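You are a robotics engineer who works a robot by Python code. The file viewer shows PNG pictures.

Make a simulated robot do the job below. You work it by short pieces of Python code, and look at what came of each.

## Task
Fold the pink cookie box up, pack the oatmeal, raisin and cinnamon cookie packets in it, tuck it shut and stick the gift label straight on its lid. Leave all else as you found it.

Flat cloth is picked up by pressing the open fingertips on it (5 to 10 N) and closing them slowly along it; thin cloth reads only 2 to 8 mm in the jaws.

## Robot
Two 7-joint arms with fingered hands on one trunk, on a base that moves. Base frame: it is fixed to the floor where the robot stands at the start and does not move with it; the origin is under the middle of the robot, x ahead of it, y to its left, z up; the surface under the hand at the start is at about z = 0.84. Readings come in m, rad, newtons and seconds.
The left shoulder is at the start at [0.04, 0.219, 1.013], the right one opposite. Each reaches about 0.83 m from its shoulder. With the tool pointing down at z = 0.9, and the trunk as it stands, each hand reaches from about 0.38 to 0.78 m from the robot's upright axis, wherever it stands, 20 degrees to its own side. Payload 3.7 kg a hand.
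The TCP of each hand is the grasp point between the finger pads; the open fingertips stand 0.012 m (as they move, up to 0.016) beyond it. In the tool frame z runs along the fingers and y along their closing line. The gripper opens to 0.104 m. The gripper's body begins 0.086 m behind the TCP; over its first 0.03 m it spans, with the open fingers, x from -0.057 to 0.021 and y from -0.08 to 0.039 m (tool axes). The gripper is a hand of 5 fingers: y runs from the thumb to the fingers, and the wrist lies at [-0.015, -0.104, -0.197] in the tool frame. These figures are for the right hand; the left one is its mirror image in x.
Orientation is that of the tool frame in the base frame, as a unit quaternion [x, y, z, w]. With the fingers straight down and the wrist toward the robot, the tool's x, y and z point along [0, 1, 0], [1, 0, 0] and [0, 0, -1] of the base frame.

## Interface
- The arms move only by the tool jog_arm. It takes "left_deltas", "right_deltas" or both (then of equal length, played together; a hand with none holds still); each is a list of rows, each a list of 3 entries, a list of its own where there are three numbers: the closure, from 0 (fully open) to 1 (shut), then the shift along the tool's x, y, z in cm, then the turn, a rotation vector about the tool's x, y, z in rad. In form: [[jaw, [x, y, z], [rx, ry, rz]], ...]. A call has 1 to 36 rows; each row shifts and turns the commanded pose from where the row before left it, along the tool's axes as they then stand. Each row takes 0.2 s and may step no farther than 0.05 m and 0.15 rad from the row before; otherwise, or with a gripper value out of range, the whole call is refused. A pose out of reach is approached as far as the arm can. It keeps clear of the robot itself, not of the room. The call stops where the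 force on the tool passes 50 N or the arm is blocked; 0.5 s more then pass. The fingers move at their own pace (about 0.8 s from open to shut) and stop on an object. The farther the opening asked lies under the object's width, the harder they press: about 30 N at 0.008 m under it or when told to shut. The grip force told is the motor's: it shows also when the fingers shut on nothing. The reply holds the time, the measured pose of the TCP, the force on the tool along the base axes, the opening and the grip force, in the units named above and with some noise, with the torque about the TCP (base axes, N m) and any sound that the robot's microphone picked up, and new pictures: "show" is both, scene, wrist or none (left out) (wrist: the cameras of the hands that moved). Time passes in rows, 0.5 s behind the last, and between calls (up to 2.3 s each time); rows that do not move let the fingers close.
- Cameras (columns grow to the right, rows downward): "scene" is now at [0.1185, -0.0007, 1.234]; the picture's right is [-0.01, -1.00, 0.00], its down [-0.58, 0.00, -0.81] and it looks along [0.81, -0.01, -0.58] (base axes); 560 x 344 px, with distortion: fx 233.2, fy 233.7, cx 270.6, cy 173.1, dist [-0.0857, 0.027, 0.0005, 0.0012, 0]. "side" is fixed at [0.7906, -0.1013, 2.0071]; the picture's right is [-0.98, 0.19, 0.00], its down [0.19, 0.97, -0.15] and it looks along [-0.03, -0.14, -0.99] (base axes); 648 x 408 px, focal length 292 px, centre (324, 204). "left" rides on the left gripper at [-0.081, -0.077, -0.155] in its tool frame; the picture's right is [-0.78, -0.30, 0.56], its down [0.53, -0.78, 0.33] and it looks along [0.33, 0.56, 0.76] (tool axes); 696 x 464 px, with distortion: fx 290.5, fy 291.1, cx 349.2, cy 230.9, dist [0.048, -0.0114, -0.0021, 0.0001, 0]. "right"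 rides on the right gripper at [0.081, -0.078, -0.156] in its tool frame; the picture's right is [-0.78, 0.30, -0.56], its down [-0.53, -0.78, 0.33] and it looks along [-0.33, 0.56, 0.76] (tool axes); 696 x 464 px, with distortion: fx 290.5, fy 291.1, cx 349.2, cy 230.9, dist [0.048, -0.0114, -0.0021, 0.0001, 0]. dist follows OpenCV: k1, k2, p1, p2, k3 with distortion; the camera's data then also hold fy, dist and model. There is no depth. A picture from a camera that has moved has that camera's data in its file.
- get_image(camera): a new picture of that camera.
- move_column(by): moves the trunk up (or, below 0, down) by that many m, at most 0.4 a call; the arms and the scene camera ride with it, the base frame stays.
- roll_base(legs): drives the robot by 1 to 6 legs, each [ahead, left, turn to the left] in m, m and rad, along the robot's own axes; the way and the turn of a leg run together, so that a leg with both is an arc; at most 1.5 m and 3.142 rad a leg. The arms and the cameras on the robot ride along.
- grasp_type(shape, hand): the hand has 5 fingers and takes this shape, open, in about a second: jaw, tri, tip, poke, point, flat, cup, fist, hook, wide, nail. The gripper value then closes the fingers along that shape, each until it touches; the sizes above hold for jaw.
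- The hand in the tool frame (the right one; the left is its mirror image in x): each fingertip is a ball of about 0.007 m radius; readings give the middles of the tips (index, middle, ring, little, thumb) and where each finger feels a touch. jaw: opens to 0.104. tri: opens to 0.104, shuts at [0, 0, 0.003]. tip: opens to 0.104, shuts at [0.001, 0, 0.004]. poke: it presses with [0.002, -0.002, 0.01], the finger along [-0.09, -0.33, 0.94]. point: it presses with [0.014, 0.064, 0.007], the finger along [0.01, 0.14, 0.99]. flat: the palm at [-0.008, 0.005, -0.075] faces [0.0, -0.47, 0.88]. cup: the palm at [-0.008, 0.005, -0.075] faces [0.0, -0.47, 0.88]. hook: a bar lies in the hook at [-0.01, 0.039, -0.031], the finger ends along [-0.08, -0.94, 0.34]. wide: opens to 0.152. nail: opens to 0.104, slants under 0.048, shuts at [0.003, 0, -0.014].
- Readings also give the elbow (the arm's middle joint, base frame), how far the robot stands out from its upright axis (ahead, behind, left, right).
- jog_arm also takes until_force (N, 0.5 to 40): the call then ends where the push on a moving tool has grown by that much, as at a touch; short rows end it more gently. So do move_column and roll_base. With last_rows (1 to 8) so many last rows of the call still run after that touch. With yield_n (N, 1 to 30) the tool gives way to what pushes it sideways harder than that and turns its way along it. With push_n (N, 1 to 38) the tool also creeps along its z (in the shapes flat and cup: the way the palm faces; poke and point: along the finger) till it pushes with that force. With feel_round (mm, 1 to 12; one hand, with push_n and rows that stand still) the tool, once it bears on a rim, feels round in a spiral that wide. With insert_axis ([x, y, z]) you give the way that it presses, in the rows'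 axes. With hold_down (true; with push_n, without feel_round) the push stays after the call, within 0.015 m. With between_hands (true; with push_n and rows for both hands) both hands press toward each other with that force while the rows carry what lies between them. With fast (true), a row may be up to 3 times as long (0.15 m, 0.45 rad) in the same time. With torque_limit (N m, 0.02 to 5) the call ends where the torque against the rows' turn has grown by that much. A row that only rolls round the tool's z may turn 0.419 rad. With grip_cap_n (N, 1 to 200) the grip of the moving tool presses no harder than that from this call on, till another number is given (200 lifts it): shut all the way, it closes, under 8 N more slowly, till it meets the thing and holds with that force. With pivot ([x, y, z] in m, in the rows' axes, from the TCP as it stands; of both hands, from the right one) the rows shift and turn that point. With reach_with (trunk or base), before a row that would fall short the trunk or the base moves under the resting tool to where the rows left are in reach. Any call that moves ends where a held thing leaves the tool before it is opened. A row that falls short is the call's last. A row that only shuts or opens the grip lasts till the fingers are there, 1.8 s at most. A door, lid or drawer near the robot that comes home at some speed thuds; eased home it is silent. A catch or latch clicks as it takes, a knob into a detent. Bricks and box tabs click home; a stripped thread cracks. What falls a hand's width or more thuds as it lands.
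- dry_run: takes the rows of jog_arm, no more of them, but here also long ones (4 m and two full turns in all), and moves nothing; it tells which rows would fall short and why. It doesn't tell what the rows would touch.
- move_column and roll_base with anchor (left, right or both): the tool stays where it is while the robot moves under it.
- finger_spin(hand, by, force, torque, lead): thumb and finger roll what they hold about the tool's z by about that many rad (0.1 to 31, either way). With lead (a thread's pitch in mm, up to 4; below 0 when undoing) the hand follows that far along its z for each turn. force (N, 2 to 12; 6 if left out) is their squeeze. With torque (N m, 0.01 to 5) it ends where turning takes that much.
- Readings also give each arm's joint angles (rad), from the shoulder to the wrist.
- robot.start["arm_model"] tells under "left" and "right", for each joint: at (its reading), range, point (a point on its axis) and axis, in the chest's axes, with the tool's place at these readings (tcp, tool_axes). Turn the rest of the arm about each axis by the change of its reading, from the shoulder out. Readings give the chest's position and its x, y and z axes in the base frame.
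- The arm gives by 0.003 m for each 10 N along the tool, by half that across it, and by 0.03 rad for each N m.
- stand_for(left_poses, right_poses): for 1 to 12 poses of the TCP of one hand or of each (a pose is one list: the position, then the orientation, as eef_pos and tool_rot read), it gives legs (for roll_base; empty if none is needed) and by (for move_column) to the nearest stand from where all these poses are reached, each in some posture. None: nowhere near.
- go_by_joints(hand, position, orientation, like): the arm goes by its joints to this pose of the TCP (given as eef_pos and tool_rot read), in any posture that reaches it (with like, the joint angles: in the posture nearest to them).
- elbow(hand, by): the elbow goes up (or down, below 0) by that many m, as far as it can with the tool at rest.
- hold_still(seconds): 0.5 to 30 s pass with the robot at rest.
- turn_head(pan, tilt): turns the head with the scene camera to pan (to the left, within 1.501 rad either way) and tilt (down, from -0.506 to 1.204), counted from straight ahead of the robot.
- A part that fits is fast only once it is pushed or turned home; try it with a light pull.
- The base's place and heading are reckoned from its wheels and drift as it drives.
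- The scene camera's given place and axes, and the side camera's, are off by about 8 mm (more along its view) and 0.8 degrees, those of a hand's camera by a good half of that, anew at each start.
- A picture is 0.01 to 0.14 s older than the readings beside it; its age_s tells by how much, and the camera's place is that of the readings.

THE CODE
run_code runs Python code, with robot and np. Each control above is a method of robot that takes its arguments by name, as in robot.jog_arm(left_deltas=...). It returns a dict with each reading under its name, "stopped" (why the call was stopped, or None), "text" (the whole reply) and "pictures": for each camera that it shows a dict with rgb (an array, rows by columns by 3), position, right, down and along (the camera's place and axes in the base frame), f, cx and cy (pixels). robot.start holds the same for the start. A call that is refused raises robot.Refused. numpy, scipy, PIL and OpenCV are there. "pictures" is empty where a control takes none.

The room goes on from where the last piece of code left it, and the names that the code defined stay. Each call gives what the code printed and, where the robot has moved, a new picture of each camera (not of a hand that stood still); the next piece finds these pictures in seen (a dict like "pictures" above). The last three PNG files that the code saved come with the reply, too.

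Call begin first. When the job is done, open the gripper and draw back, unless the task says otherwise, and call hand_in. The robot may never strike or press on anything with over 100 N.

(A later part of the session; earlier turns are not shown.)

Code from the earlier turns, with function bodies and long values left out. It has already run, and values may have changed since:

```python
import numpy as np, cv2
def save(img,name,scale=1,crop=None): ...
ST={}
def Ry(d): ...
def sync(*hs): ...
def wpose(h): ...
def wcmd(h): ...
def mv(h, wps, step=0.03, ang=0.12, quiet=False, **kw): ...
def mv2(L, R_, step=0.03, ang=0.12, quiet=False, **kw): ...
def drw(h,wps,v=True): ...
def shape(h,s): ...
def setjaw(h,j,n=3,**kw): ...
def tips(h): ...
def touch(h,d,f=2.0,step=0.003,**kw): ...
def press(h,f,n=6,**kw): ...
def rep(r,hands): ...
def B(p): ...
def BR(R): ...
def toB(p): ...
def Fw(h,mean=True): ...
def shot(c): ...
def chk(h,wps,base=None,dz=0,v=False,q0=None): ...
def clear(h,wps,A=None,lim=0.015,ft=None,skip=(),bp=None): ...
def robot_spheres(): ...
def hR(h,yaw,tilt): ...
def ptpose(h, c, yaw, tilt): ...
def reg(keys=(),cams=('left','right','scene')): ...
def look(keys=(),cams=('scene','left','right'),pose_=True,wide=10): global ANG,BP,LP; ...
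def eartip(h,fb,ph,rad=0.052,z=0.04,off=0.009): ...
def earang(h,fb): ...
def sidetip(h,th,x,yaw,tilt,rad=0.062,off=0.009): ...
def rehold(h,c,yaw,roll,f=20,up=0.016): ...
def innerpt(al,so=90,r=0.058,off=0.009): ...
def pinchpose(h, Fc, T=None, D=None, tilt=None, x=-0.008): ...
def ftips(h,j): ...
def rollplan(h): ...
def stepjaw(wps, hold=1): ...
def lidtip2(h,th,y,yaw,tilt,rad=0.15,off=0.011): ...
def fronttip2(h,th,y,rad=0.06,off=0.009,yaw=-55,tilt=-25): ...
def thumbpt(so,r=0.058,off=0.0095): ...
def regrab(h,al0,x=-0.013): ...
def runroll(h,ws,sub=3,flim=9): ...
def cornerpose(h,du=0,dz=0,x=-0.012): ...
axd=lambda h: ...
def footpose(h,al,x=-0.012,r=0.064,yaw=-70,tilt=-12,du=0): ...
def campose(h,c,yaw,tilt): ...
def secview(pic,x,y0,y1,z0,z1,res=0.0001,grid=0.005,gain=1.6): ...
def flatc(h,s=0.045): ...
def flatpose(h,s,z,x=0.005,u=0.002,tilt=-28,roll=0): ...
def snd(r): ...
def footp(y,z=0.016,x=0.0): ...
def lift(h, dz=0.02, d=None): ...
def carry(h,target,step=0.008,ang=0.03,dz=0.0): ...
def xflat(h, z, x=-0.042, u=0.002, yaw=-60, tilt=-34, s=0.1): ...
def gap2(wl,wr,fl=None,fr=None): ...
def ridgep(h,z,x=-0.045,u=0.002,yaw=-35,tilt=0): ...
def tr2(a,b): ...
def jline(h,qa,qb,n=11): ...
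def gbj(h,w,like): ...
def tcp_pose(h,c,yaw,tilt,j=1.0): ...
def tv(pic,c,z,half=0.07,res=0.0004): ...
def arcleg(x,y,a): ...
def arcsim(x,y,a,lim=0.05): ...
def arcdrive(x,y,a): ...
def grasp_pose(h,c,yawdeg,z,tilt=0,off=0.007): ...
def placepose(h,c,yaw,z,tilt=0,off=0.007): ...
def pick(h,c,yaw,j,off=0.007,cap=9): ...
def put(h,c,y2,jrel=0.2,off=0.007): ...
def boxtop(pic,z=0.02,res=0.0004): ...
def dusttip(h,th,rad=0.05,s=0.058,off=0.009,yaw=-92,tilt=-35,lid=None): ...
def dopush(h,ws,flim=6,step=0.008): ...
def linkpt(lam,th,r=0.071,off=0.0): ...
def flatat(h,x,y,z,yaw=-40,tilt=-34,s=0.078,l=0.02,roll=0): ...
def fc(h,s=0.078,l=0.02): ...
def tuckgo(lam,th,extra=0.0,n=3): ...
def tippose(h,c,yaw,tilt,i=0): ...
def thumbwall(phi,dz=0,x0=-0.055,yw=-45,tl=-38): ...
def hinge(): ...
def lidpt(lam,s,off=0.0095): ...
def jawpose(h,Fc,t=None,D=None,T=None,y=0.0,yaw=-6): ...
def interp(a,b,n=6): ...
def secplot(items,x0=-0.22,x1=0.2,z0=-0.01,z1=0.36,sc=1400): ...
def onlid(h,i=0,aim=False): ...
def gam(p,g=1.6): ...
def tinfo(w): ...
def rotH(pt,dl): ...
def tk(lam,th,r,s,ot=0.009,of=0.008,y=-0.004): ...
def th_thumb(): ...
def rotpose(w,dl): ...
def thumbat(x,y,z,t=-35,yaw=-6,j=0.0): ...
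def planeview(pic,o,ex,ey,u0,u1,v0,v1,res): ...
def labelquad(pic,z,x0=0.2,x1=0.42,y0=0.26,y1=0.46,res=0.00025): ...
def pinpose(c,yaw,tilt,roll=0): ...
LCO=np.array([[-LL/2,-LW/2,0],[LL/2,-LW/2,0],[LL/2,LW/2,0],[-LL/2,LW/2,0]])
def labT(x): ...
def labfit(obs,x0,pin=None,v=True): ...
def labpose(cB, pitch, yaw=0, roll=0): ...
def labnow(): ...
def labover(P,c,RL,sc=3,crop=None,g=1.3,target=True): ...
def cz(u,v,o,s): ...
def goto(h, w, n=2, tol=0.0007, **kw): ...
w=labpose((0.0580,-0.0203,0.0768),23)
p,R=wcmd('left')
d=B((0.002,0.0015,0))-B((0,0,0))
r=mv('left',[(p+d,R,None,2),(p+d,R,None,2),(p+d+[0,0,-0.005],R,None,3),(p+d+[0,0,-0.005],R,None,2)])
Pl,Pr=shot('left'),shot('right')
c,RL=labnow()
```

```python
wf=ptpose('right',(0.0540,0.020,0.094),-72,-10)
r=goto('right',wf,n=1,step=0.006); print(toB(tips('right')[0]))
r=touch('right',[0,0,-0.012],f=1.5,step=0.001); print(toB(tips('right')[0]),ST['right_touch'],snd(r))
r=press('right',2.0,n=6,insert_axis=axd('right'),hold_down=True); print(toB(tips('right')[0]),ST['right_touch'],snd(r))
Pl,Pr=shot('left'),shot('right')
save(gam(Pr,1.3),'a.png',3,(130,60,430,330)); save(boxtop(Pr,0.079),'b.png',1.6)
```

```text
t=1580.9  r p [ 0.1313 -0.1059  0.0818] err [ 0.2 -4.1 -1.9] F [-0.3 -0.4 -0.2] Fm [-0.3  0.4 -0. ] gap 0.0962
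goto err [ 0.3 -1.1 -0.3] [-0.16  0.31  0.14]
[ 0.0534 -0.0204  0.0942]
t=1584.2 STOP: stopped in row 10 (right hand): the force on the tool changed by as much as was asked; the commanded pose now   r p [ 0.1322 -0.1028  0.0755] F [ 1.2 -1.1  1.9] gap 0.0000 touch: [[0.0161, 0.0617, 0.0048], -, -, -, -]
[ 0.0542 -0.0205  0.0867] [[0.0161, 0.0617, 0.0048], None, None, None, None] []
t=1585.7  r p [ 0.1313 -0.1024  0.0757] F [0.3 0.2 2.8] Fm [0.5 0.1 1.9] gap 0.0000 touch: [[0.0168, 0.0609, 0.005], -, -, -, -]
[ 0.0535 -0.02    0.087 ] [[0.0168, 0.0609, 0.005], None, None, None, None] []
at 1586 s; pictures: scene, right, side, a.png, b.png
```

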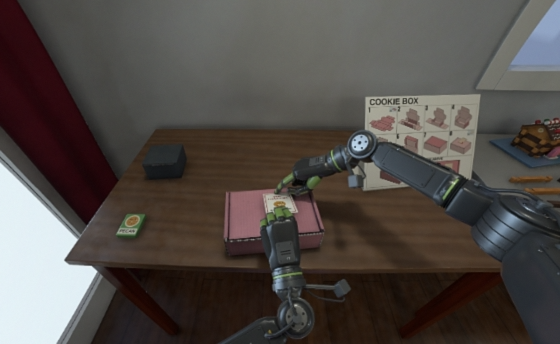

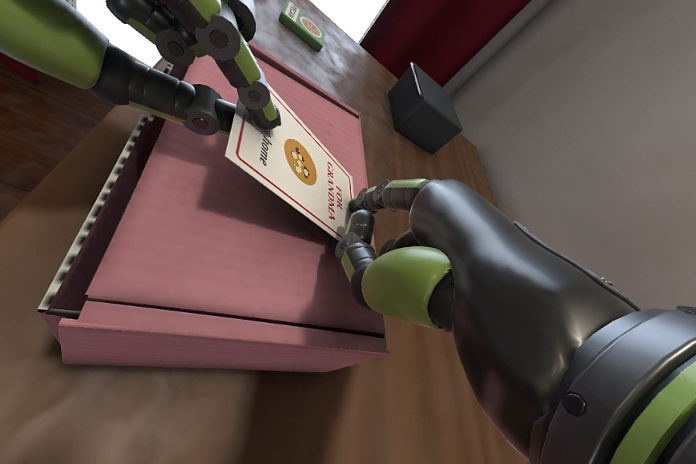

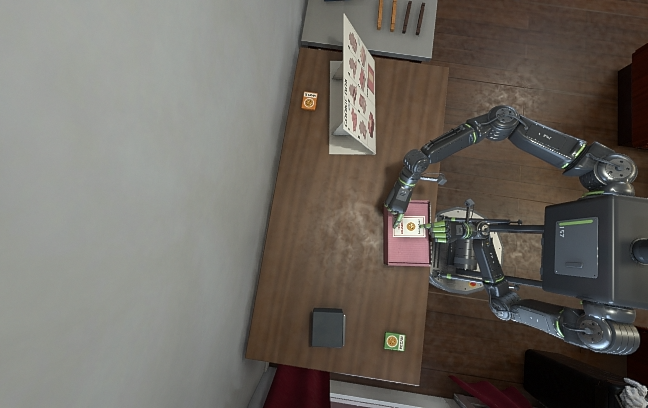

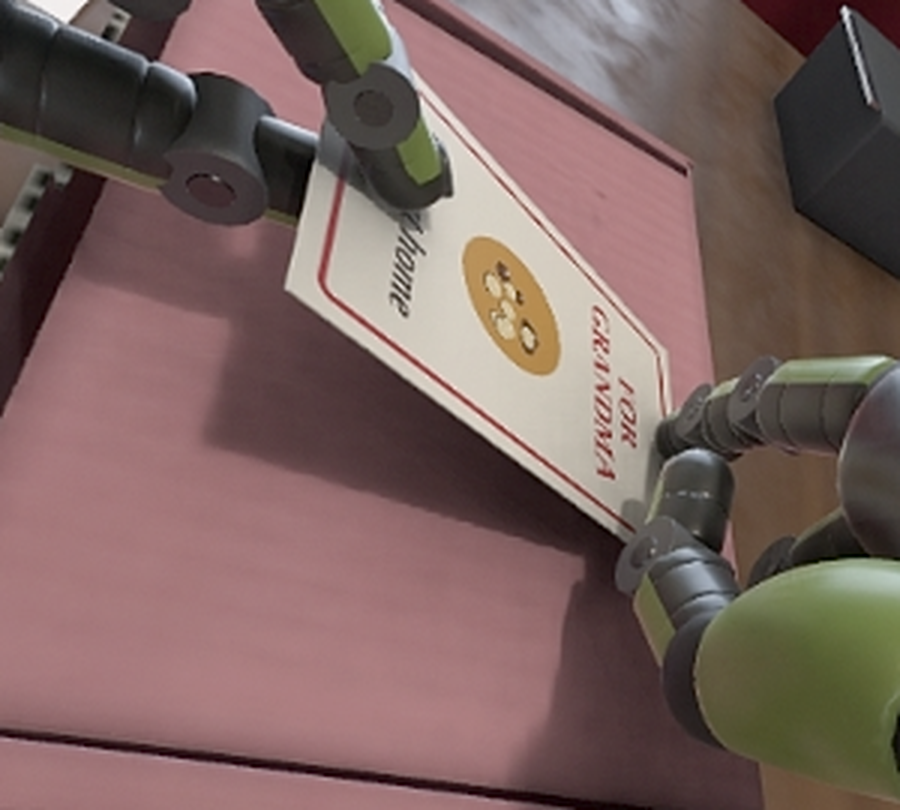

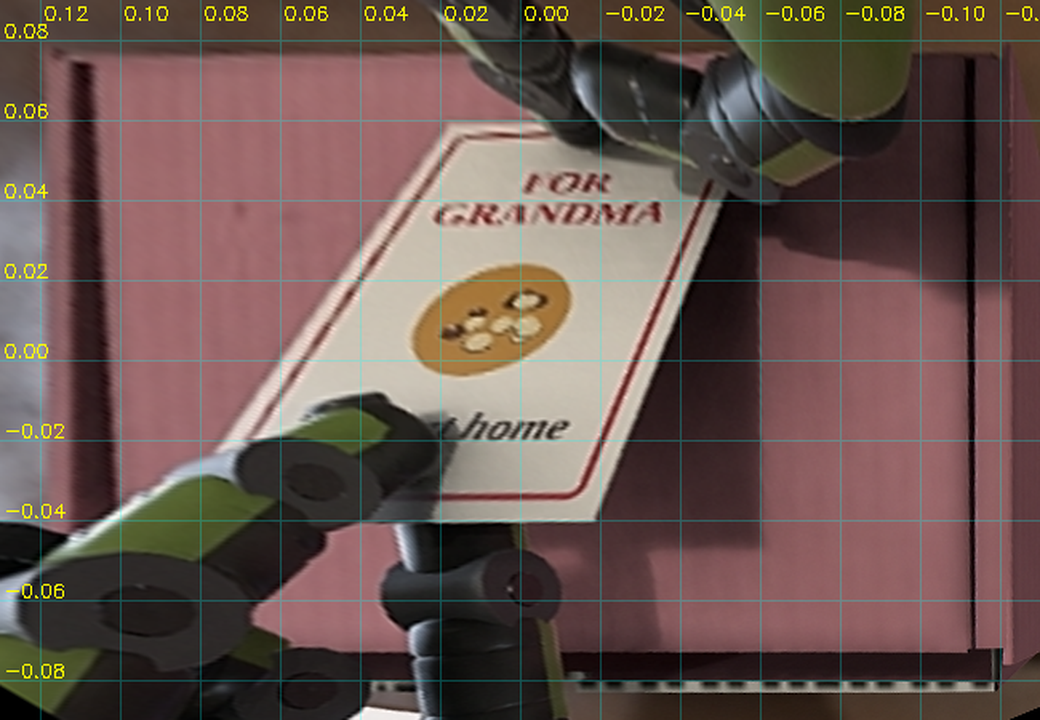

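```python
p,R=wpose('right'); print(toB(p+R@np.array(ST['right_touch'][0])))
r=lift('right',0.008)
p,R=wpose('right'); d=B((-0.004,0,0))-B((0,0,0))
r=goto('right',(p+d,R),n=1); print(toB(tips('right')[0]))
r=touch('right',[0,0,-0.012],f=1.5,step=0.001); print(toB(tips('right')[0]),ST['right_touch'],snd(r))
r=press('right',2.0,n=6,insert_axis=axd('right'),hold_down=True); print(toB(tips('right')[0]),ST['right_touch'],snd(r))
p,R=wpose('right'); print(toB(p+R@np.array(ST['right_touch'][0])))
Pr=shot('right')
save(gam(Pr,1.3),'a.png',3,(130,60,430,330)); save(boxtop(Pr,0.079),'b.png',1.6)
```

```text
[ 0.051  -0.0199  0.0817]
t=1586.8  r p [ 0.1301 -0.1015  0.0846] F [0.1 0.  0. ] gap 0.0000
t=1587.5  r p [ 0.1254 -0.1015  0.0855] err [-0.8  0.5  0.9] F [ 0.5 -0.2 -0.7] Fm [ 0.1 -0.4  0.1] gap 0.0000
goto err [-1.  -1.1 -0.4] [0. 0. 0.]
[ 0.0473 -0.0198  0.0951]
t=1590.4 STOP: stopped in row 9 (right hand): the force on the tool changed by as much as was asked; the commanded pose now l  r p [ 0.1278 -0.1029  0.0774] F [0.7 0.5 1.4] gap 0.0959 touch: [[0.016, 0.0617, 0.0053], -, -, -, -]
[ 0.0499 -0.0192  0.0896] [[0.016, 0.0617, 0.0053], None, None, None, None] []
t=1591.9  r p [ 0.1287 -0.1027  0.077 ] F [ 0.3 -0.6  3.2] Fm [0.1 0.1 2. ] gap 0.0000 touch: [[0.0158, 0.0623, 0.0055], -, -, -, -]
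[ 0.051  -0.0199  0.0892] [[0.0158, 0.0623, 0.0055], None, None, None, None] []
[ 0.0498 -0.0187  0.0829]
at 1592 s; pictures: scene, right, side, a.png, b.png
```

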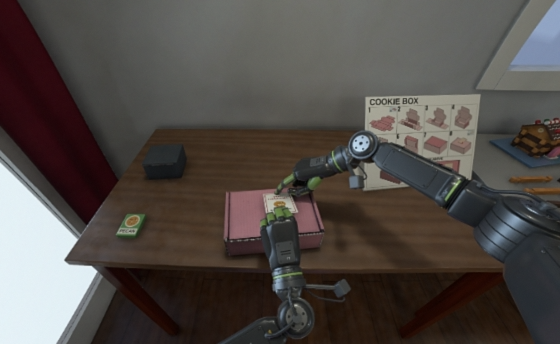

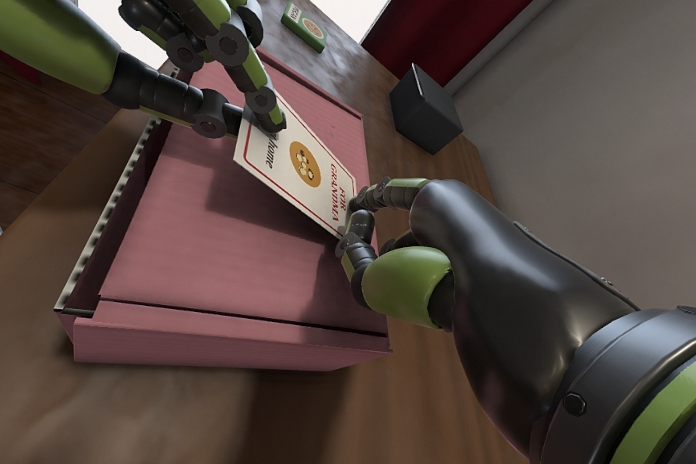

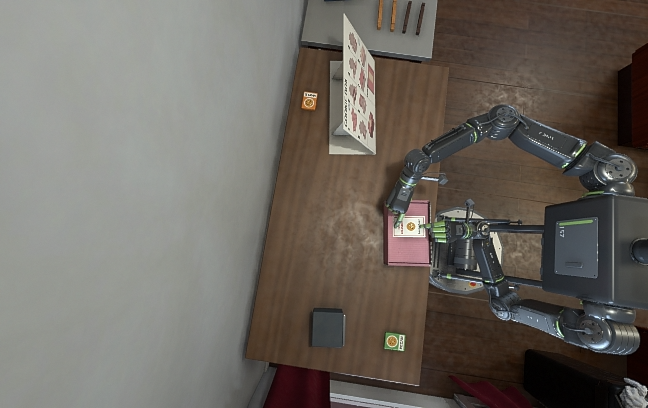

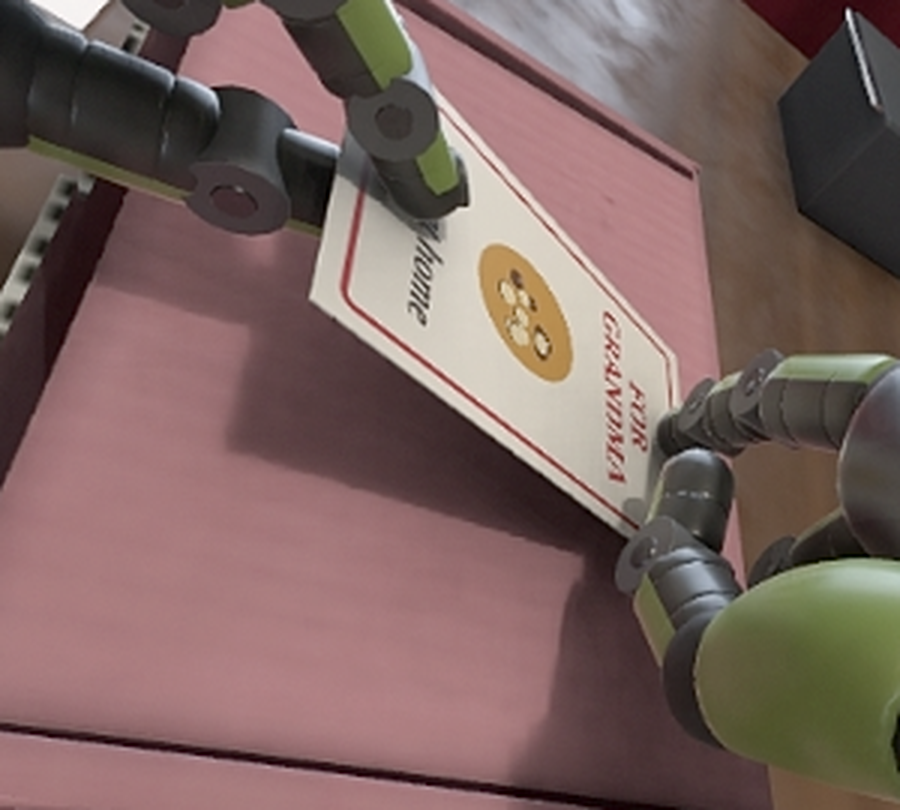

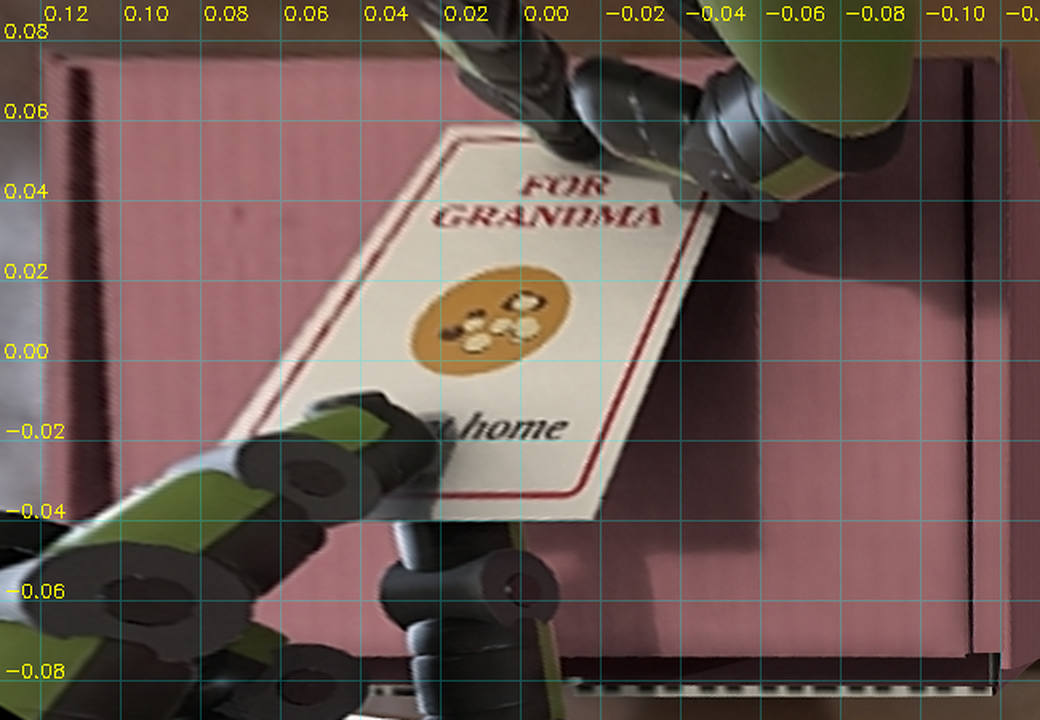

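```python
r=setjaw('left',0.87,n=3); rep(r,('left','right')); print(snd(r))
ft=np.array(ST['left_fingertips']); print(ft[[0,4]], toB(tips('left')[4]), toB(tips('right')[0]))
p,R=wcmd('left'); tb=toB(p+R@ft[4]); 
def thp(x,z,dt):
    Q=BR(np.eye(3)); Rr=Q@Ry(dt)@Q.T@R; return (B((x,tb[1],z))-Rr@ft[4],Rr)
print(tb)
wsl=[thp(tb[0],tb[2],8),thp(tb[0]-0.002,0.100,16),thp(tb[0]-0.004,0.093,22),thp(-0.07,0.093,22),thp(-0.10,0.097,22)]
for w in wsl: print(tinfo(w+(0,)),end=' '); clear('left',[w],lim=0.02)
print(chk('left',wsl))
Pr=shot('right'); save(boxtop(Pr,0.079),'b.png',1.6)
```

```text
t=1593.7  l p [ 0.0374 -0.0496  0.1185] err [ 0.2 -0.5 -1.7] F [ 0.7  0.5 -0.7] Fm [-0.2  0.2 -0.1] gap 0.0103  r p [ 0.1289 -0.1024  0.077 ] err [0.1 0.3 0. ] F [-0.5  0.5  2.7] Fm [0.1 0.3 1.9] gap 0.0957 touch: [[0.0151, 0.0591, 0.0048], -, -, -, -]
[]
[[-0.0011  0.0102  0.0039]
 [ 0.0009 -0.0128  0.0033]] [-0.0396 -0.0193  0.1053] [ 0.0508 -0.0198  0.0871]
[-0.0397 -0.0188  0.107 ]
tilt -64 jaw 0.00 l clear: ok
tilt -56 jaw 0.00 l clear: lid 15mm thumb@0
tilt -50 jaw 0.00 l clear: front 17mm thumb@0, lid 8mm thumb@0, tuck 18mm thumb@0
tilt -50 jaw 0.00 l clear: front 9mm thumb@0, lid 9mm thumb@0, tuck 10mm thumb@0
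tilt -50 jaw 0.00 l clear: front 18mm thumb@0
0.44(j2) 0.41(j2) 0.40(j2) 0.39(j2) 0.37(j2)
at 1594 s; pictures: scene, right, left, side, b.png
```

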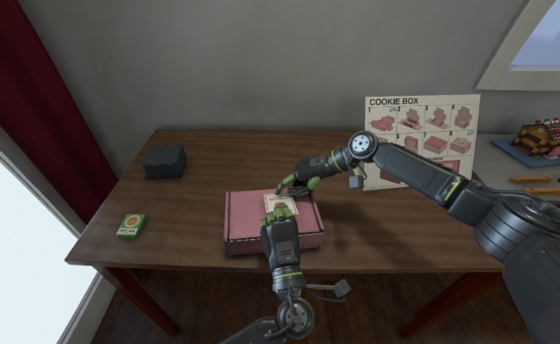

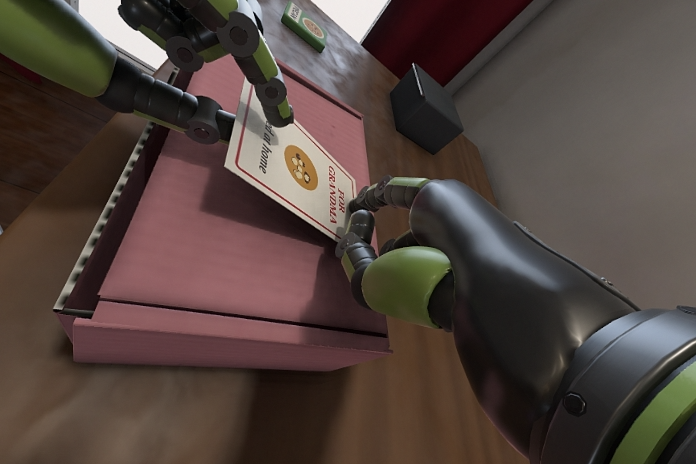

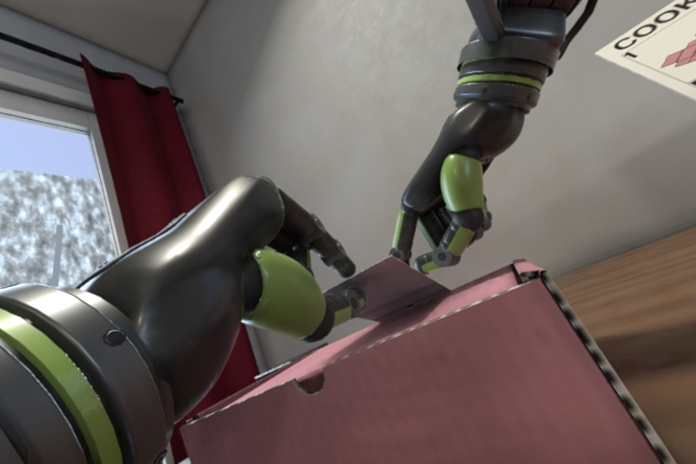

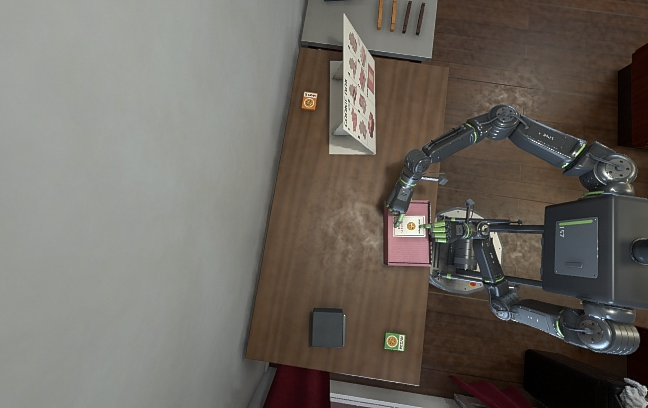

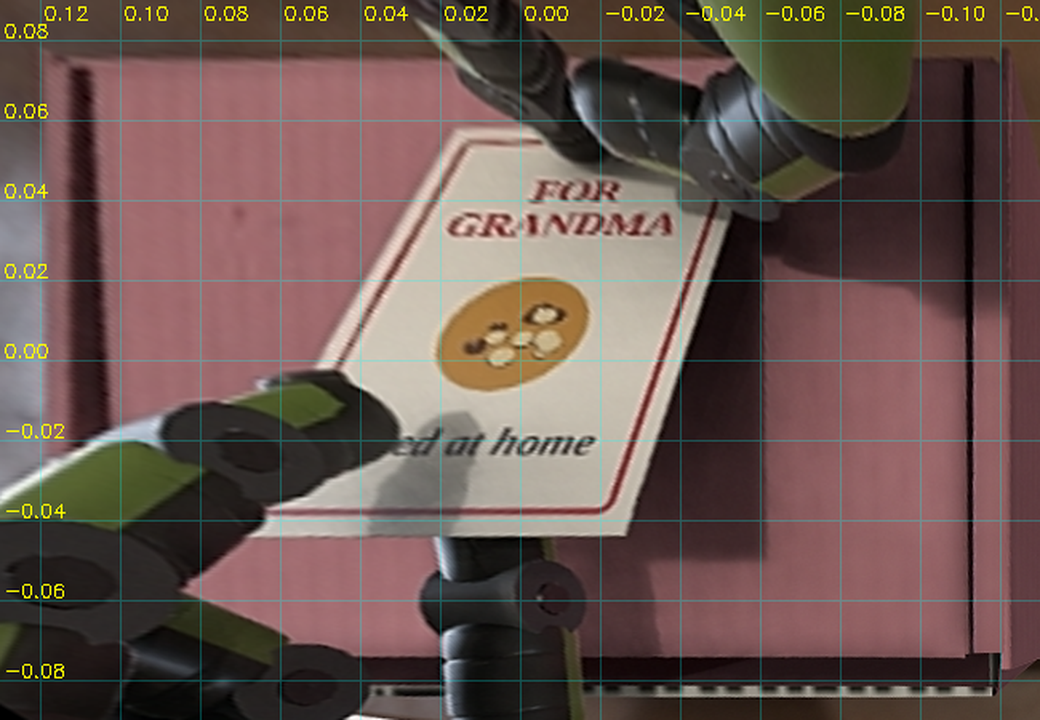

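```python
r=mv('left',wsl[:3]+[wsl[2]+(None,2)],step=0.003,ang=0.025); rep(r,('right',)); print(snd(r),toB(tips('left')[4]))
Pr=shot('right'); save(boxtop(Pr,0.079),'b.png',1.6); save(gam(Pr,1.3),'a.png',3,(100,60,430,330))
```

```text
t=1598.0  l p [ 0.0394 -0.047   0.1019] err [ 1.3  2.  -3.1] F [-0.1 -1.   0.4] Fm [-0.1  0.1 -0.1] gap 0.0103
t=1598.0  r p [ 0.1292 -0.1039  0.0758] err [ 0.4 -1.2 -1.2] F [0.1 0.8 1.5] Fm [-0.5 -0.2  1.6] gap 0.0957 touch: [[0.0147, 0.0612, 0.0052], -, -, -, -]
[] [-0.0422 -0.017   0.0899]
at 1598 s; pictures: scene, left, side, b.png, a.png
```

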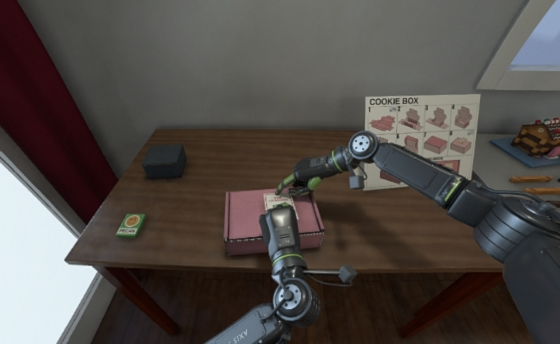

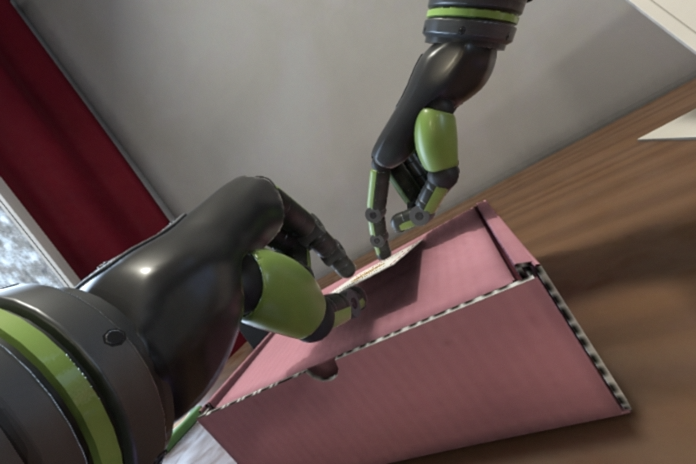

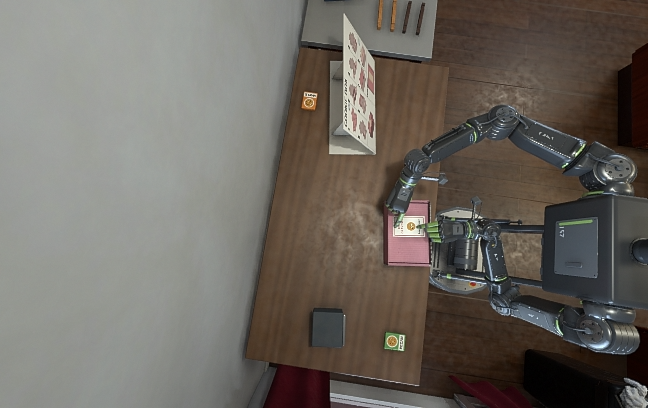

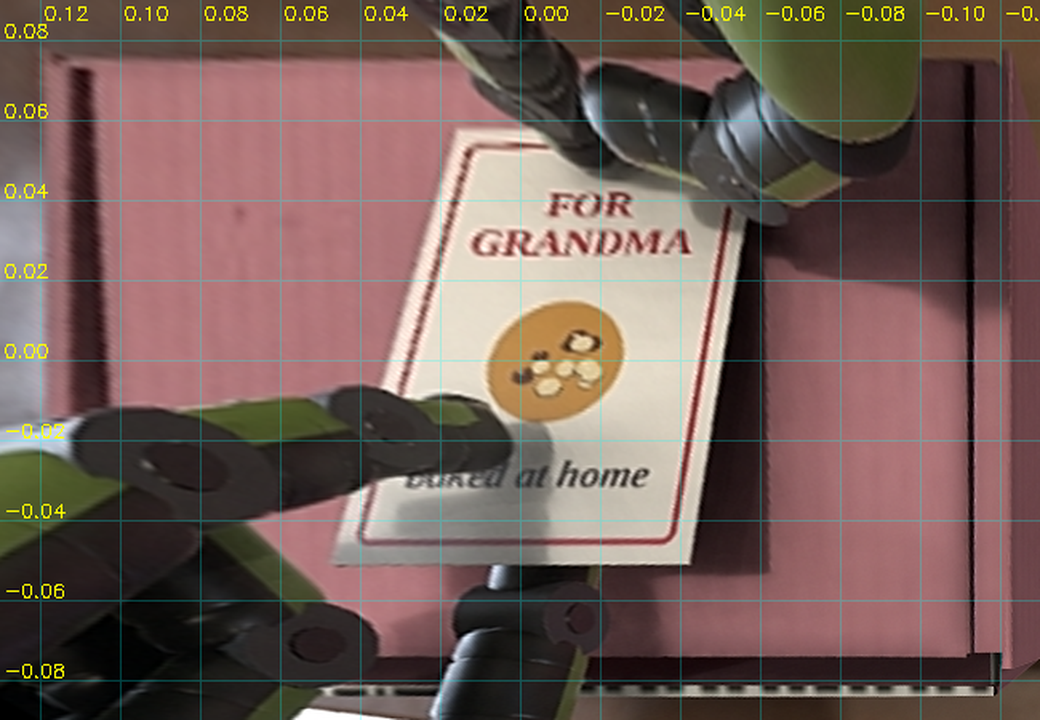

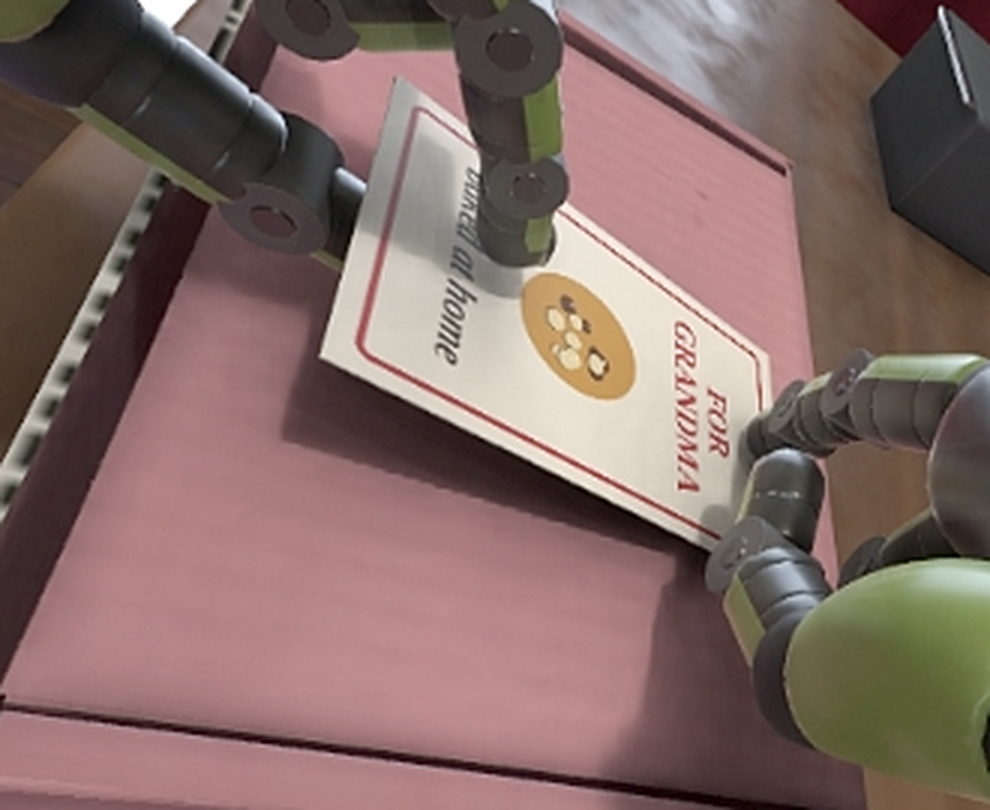

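```python
def labmeas(P,z=0.079):
    # right edge and far-left corner from the plan view
    return boxtop(P,z)
d=B((0,0.003,0))-B((0,0,0))
pl,Rl=wcmd('left'); sync('right'); pr,Rr=wcmd('right')
r=mv2([(pl+d,Rl,None,4),(pl+d,Rl,None,2)],[(pr+d+[0,0,-0.0012],Rr,None,4),(pr+d+[0,0,-0.0012],Rr,None,2)])
print(toB(tips('left')[4]),toB(tips('right')[0]),ST['right_touch'])
r=press('right',2.0,n=5,insert_axis=axd('right'),hold_down=True)
Pr=shot('right'); save(boxtop(Pr,0.079),'b.png',1.6)
```

```text
t=1599.3  l p [ 0.0393 -0.0446  0.1039] err [ 1.5  1.4 -1.1] F [ 0.1  0.  -0.5] Fm [ 0.1  0.1 -0. ] gap 0.0103  r p [ 0.1276 -0.0996  0.0748] err [-1.3  1.3  0.2] F [-0.3 -0.2  2.8] Fm [ 0.4 -0.8  2.6] gap 0.0957 touch: [[0.0154, 0.0615, 0.005], -, -, -, -]
[-0.042  -0.0146  0.0919] [ 0.0504 -0.0163  0.0865] [[0.0154, 0.0615, 0.005], None, None, None, None]
t=1600.5  r p [ 0.1277 -0.0996  0.0753] F [-0.5 -0.8  2.1] Fm [ 0.4 -0.7  2.7] gap 0.0002 touch: [[0.0158, 0.0613, 0.0057], -, -, -, -]
at 1601 s; pictures: scene, right, left, side, b.png
```

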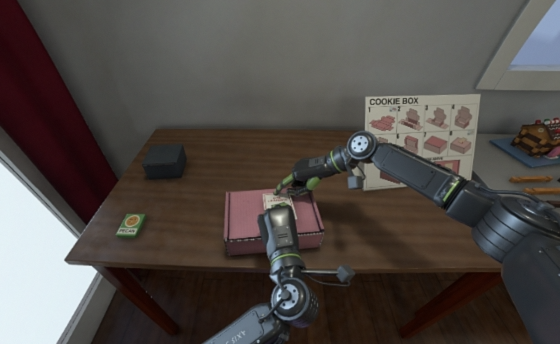

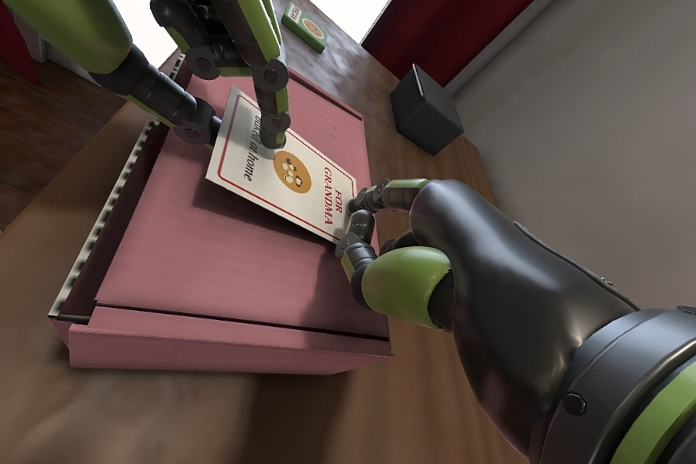

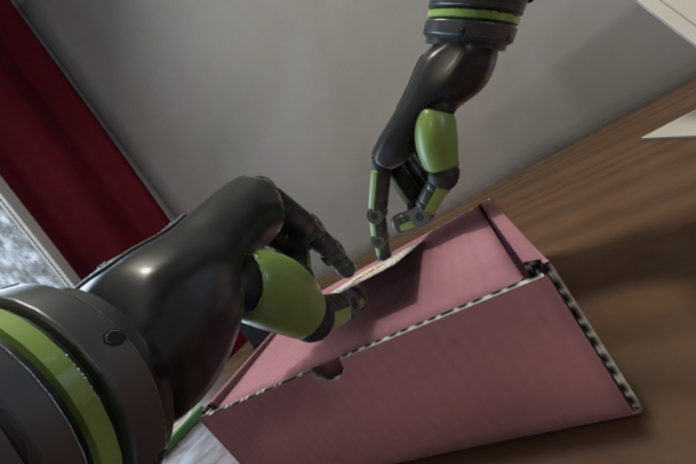

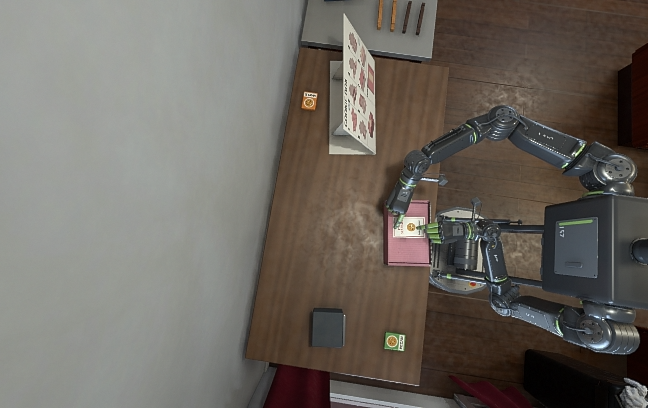

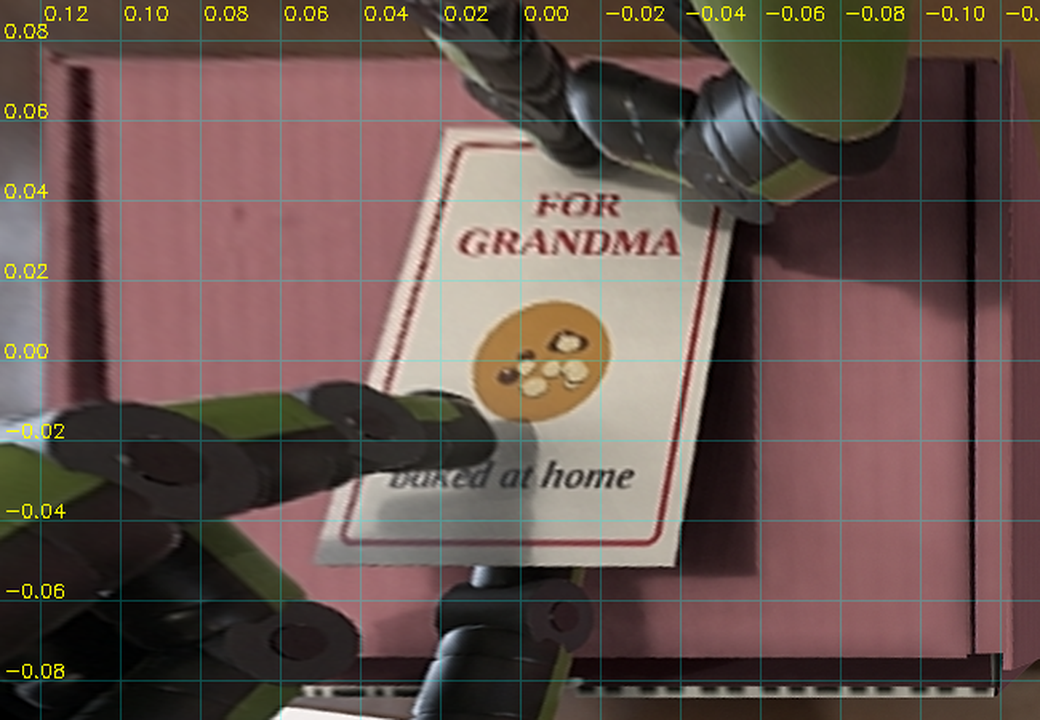

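```python
pl,Rl=wcmd('left'); dx=B((1,0,0))-B((0,0,0))
r=mv('left',[(pl-0.03*dx,Rl)],step=0.002); print(snd(r))
r=mv('left',[(pl-0.06*dx+[0,0,0.012],Rl),(pl-0.06*dx+[0,0,0.012],Rl,None,2)],step=0.005); rep(r,('right',)); print(snd(r))
Pr=shot('right'); Pl=shot('left'); save(boxtop(Pr,0.078),'b.png',1.6); save(gam(Pl,1.3),'a.png',3,(290,150,620,400))
```

```text
t=1604.0  l p [ 0.009  -0.0474  0.1033] err [ 1.1  2.1 -1.7] F [-0.9  0.5  0.4] gap 0.0152
[]
t=1605.9  l p [-0.0203 -0.053   0.1142] err [ 1.6  0.1 -2.8] F [ 0.2 -0.3 -0.4] Fm [0.2 0.  0.1] gap 0.0152
t=1605.9  r p [ 0.1282 -0.0997  0.0739] err [ 0.5 -0.  -1.4] F [ 0.1 -0.4  2.4] Fm [ 0.1 -0.4  2.1] gap 0.0002 touch: [[0.0138, 0.0622, 0.0051], -, -, -, -]
[]
at 1606 s; pictures: scene, left, side, b.png, a.png
```

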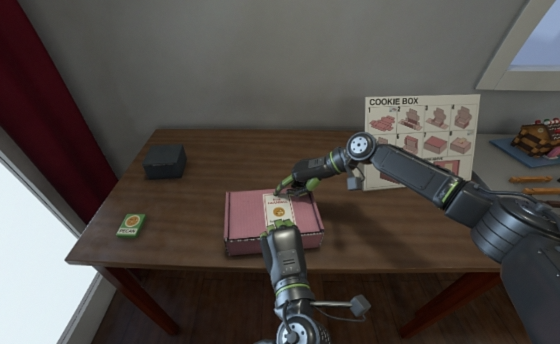

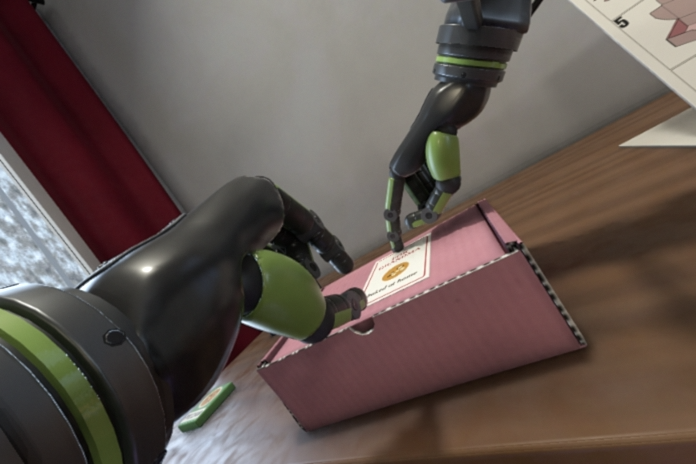

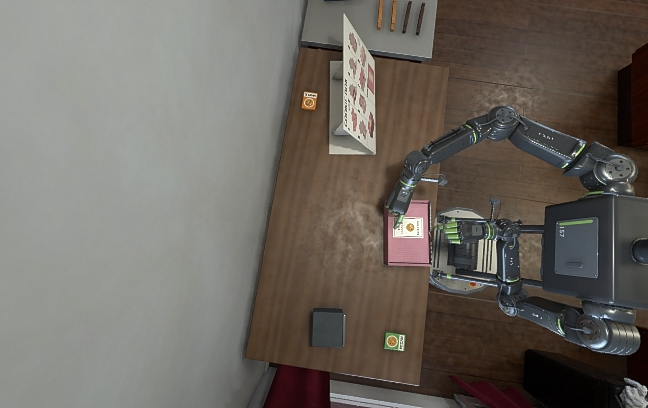

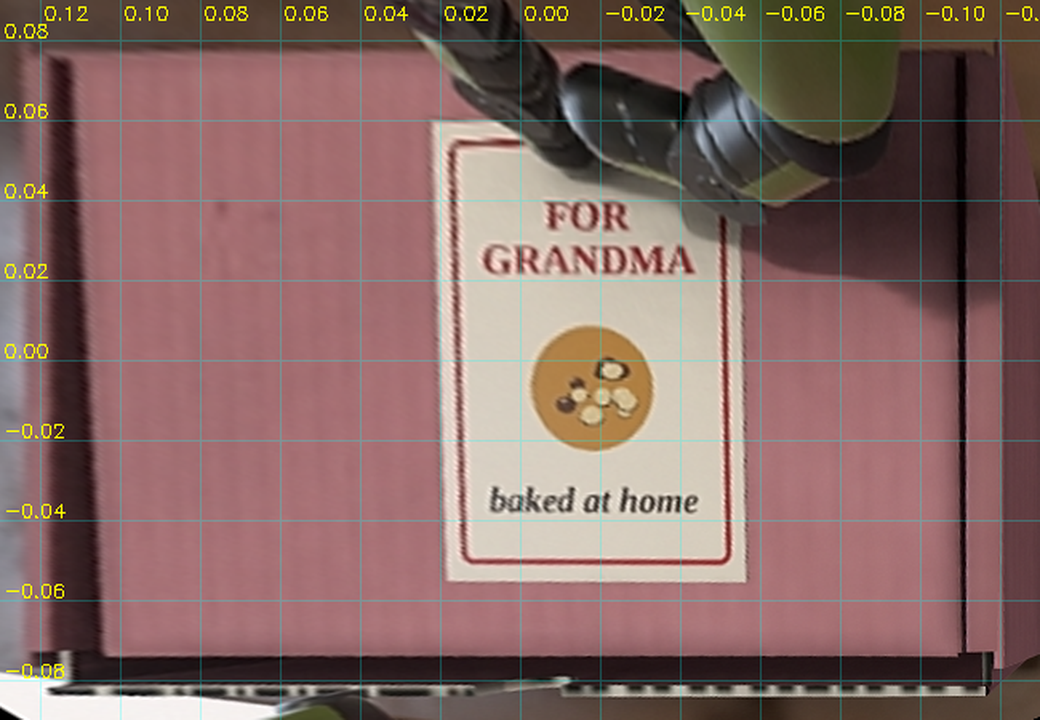

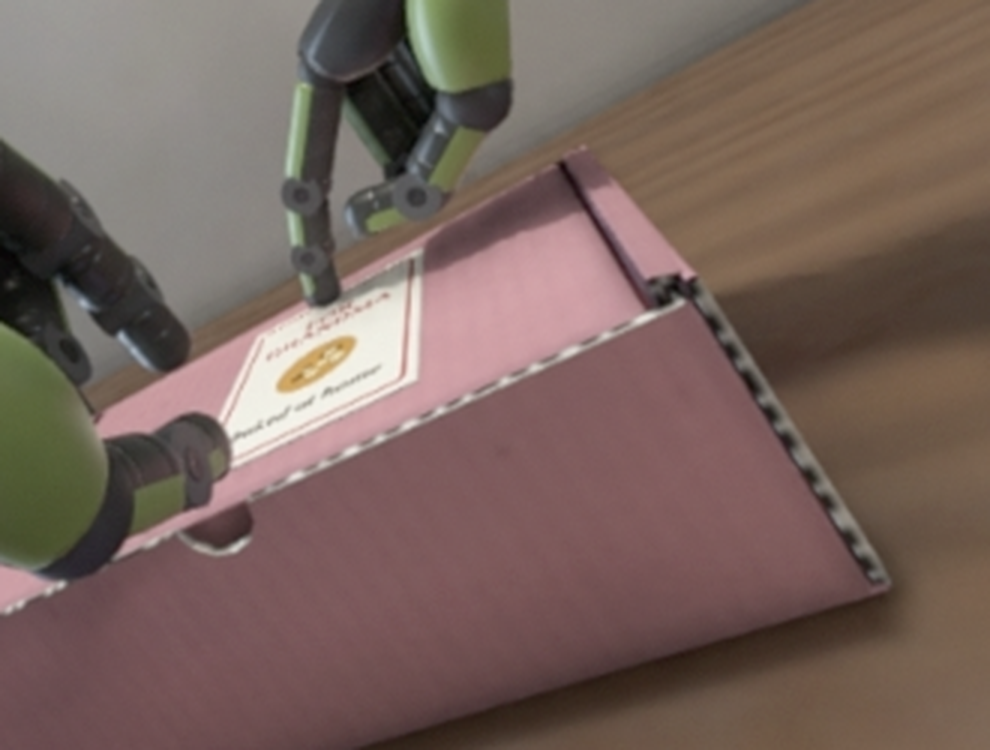

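```python
r=press('right',6.0,n=10,insert_axis=axd('right'),hold_down=True); print(snd(r))
pl,Rl=wcmd('left'); r=mv('left',[(pl+[-0.015,0.03,0.05],Rl)],step=0.015)
wl0=(np.array([0.0,0.06,0.20]),BR(hR('left',-25,-30)))
print(chk('left',interp(wcmd('left'),wl0,4)),gap2(wl0,wcmd('right')))
if drw('left',[wl0]): r=mv('left',[wl0],step=0.02,ang=0.08)
r=shape('left','point'); sync('left'); rep(r,('left','right'))
for pt in [(0.0,-0.019),(-0.042,-0.019),(-0.042,0.005),(-0.042,-0.044)]:
    w=ptpose('left',pt+(0.085,),-30,-15); print(pt,chk('left',[w]),gap2(w,wcmd('right')),end=' '); clear('left',[w],lim=0.015)
```

```text
t=1608.2  r p [ 0.1274 -0.0988  0.0725] F [-1.4  0.3  5.2] Fm [-0.2 -0.5  4.7] gap 0.0963 touch: [[0.0138, 0.062, 0.004], -, -, -, -]
[]
t=1609.5  l p [-0.0363 -0.0226  0.1647] err [ 0.5  0.5 -2.3] F [ 0.2  0.5 -0.1] gap 0.0152
0.30(j4) 0.11(j4) X0.005/0.03(j4) X0.003/0.03(j4) 154mm index/index
left every row is in reach
t=1611.8  l p [0.0014 0.0613 0.1973] err [ 1.4  1.3 -2.7] F [ 0.  -0.7 -0.6] gap 0.0160
t=1613.4  l p [0.0011 0.0613 0.1975] F [-0.3 -0.1 -0.1] gap 0.0001  r p [ 0.1285 -0.099   0.0736] err [ 1.1 -0.2  1.1] F [-0.8 -2.1  5.7] gap 0.0001 touch: [[0.014, 0.0623, 0.0055], -, -, -, -]
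(0.0, -0.019) 0.42(j4) 32mm index/thumb l clear: lid 2mm index@0
(-0.042, -0.019) 0.29(j4) 67mm index/thumb l clear: lid 3mm index@0
(-0.042, 0.005) 0.24(j4) 77mm index/index l clear: lid 3mm index@0
(-0.042, -0.044) 0.34(j4) 62mm index/thumb l clear: lid 3mm index@0
at 1613 s; pictures: scene, left, side
```

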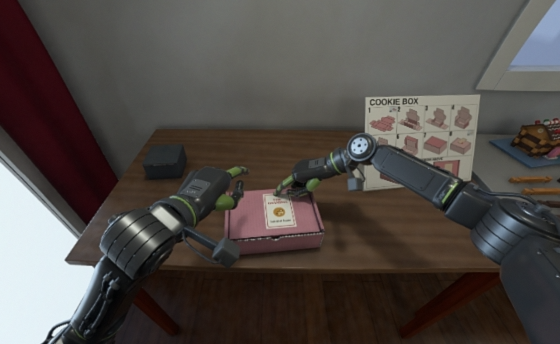

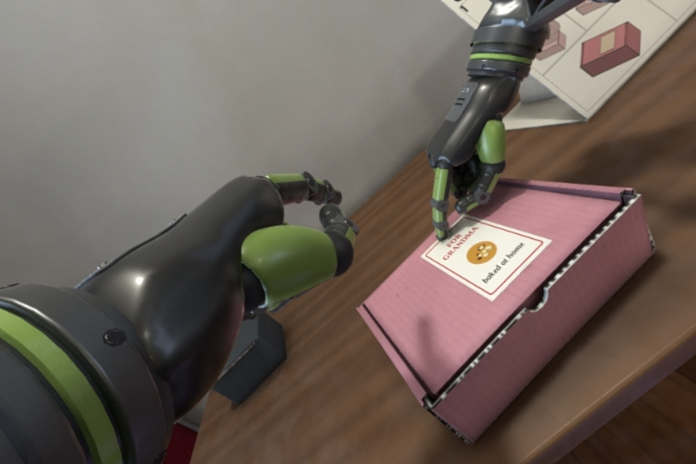

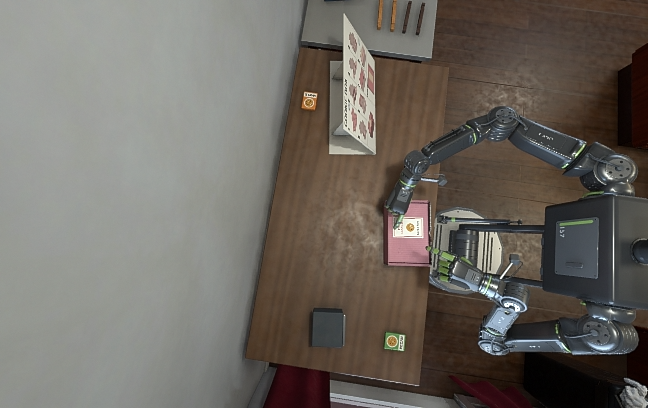

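```python
def presspt(h,x,y,f,yaw,tilt,n=10):
    sg=1 if h=='left' else -1; zl=0.0785-0.0045*(0.078-x)/0.15
    w=ptpose(h,(x,sg*y,zl+0.007+0.012),yaw,tilt)
    r=mv(h,[w,w+(None,1)],step=0.012,ang=0.06,quiet=True)
    r=touch(h,[0,0,-0.02],f=1.5,step=0.002,quiet=True)
    r=press(h,f,n=n,insert_axis=axd(h)); print('  at',np.round(toB(tips(h)[0]),4),snd(r))
    r=lift(h,0.014)
w=ptpose('left',(0.0,-0.019,0.13),-42,-15); print(gap2(ptpose('left',(0.0,-0.019,0.085),-42,-15),wcmd('right')))
if drw('left',[w]): r=mv('left',[w],step=0.02,ang=0.08)
presspt('left',0.0,-0.019,7,-42,-15)
print(Fw('right'))
Pr=shot('right'); Pl=shot('left'); save(boxtop(Pl,0.0765),'b.png',1.6)
```

```text
32mm index/thumb
left every row is in reach
t=1615.1  l p [0.0351 0.0022 0.1139] err [-0.   1.3  0.5] F [-0.3  0.5 -0.5] gap 0.0961
t=1619.1 STOP: stopped in row 9 (left hand): the force on the tool changed by as much as was asked; the commanded pose now li  l p [ 0.0356 -0.0011  0.0676] F [-0.6  0.5  1.7] gap 0.0000 touch: [[-0.0129, 0.0609, 0.006], -, -, -, -]
t=1621.3  l p [0.0356 0.0003 0.0641] F [-3.5  2.1  8.5] Fm [-1.6  1.3  5.3] gap 0.0000 touch: [[-0.014, 0.0617, 0.0039], -, -, -, -]
  at [ 0.0007 -0.0209  0.082 ] []
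t=1622.5  l p [ 0.0362 -0.0002  0.0789] F [-0.   0.3  1.2] gap 0.0000
[-0.7417 -1.2124  5.6   ]
at 1622 s; pictures: scene, left, side, b.png
```

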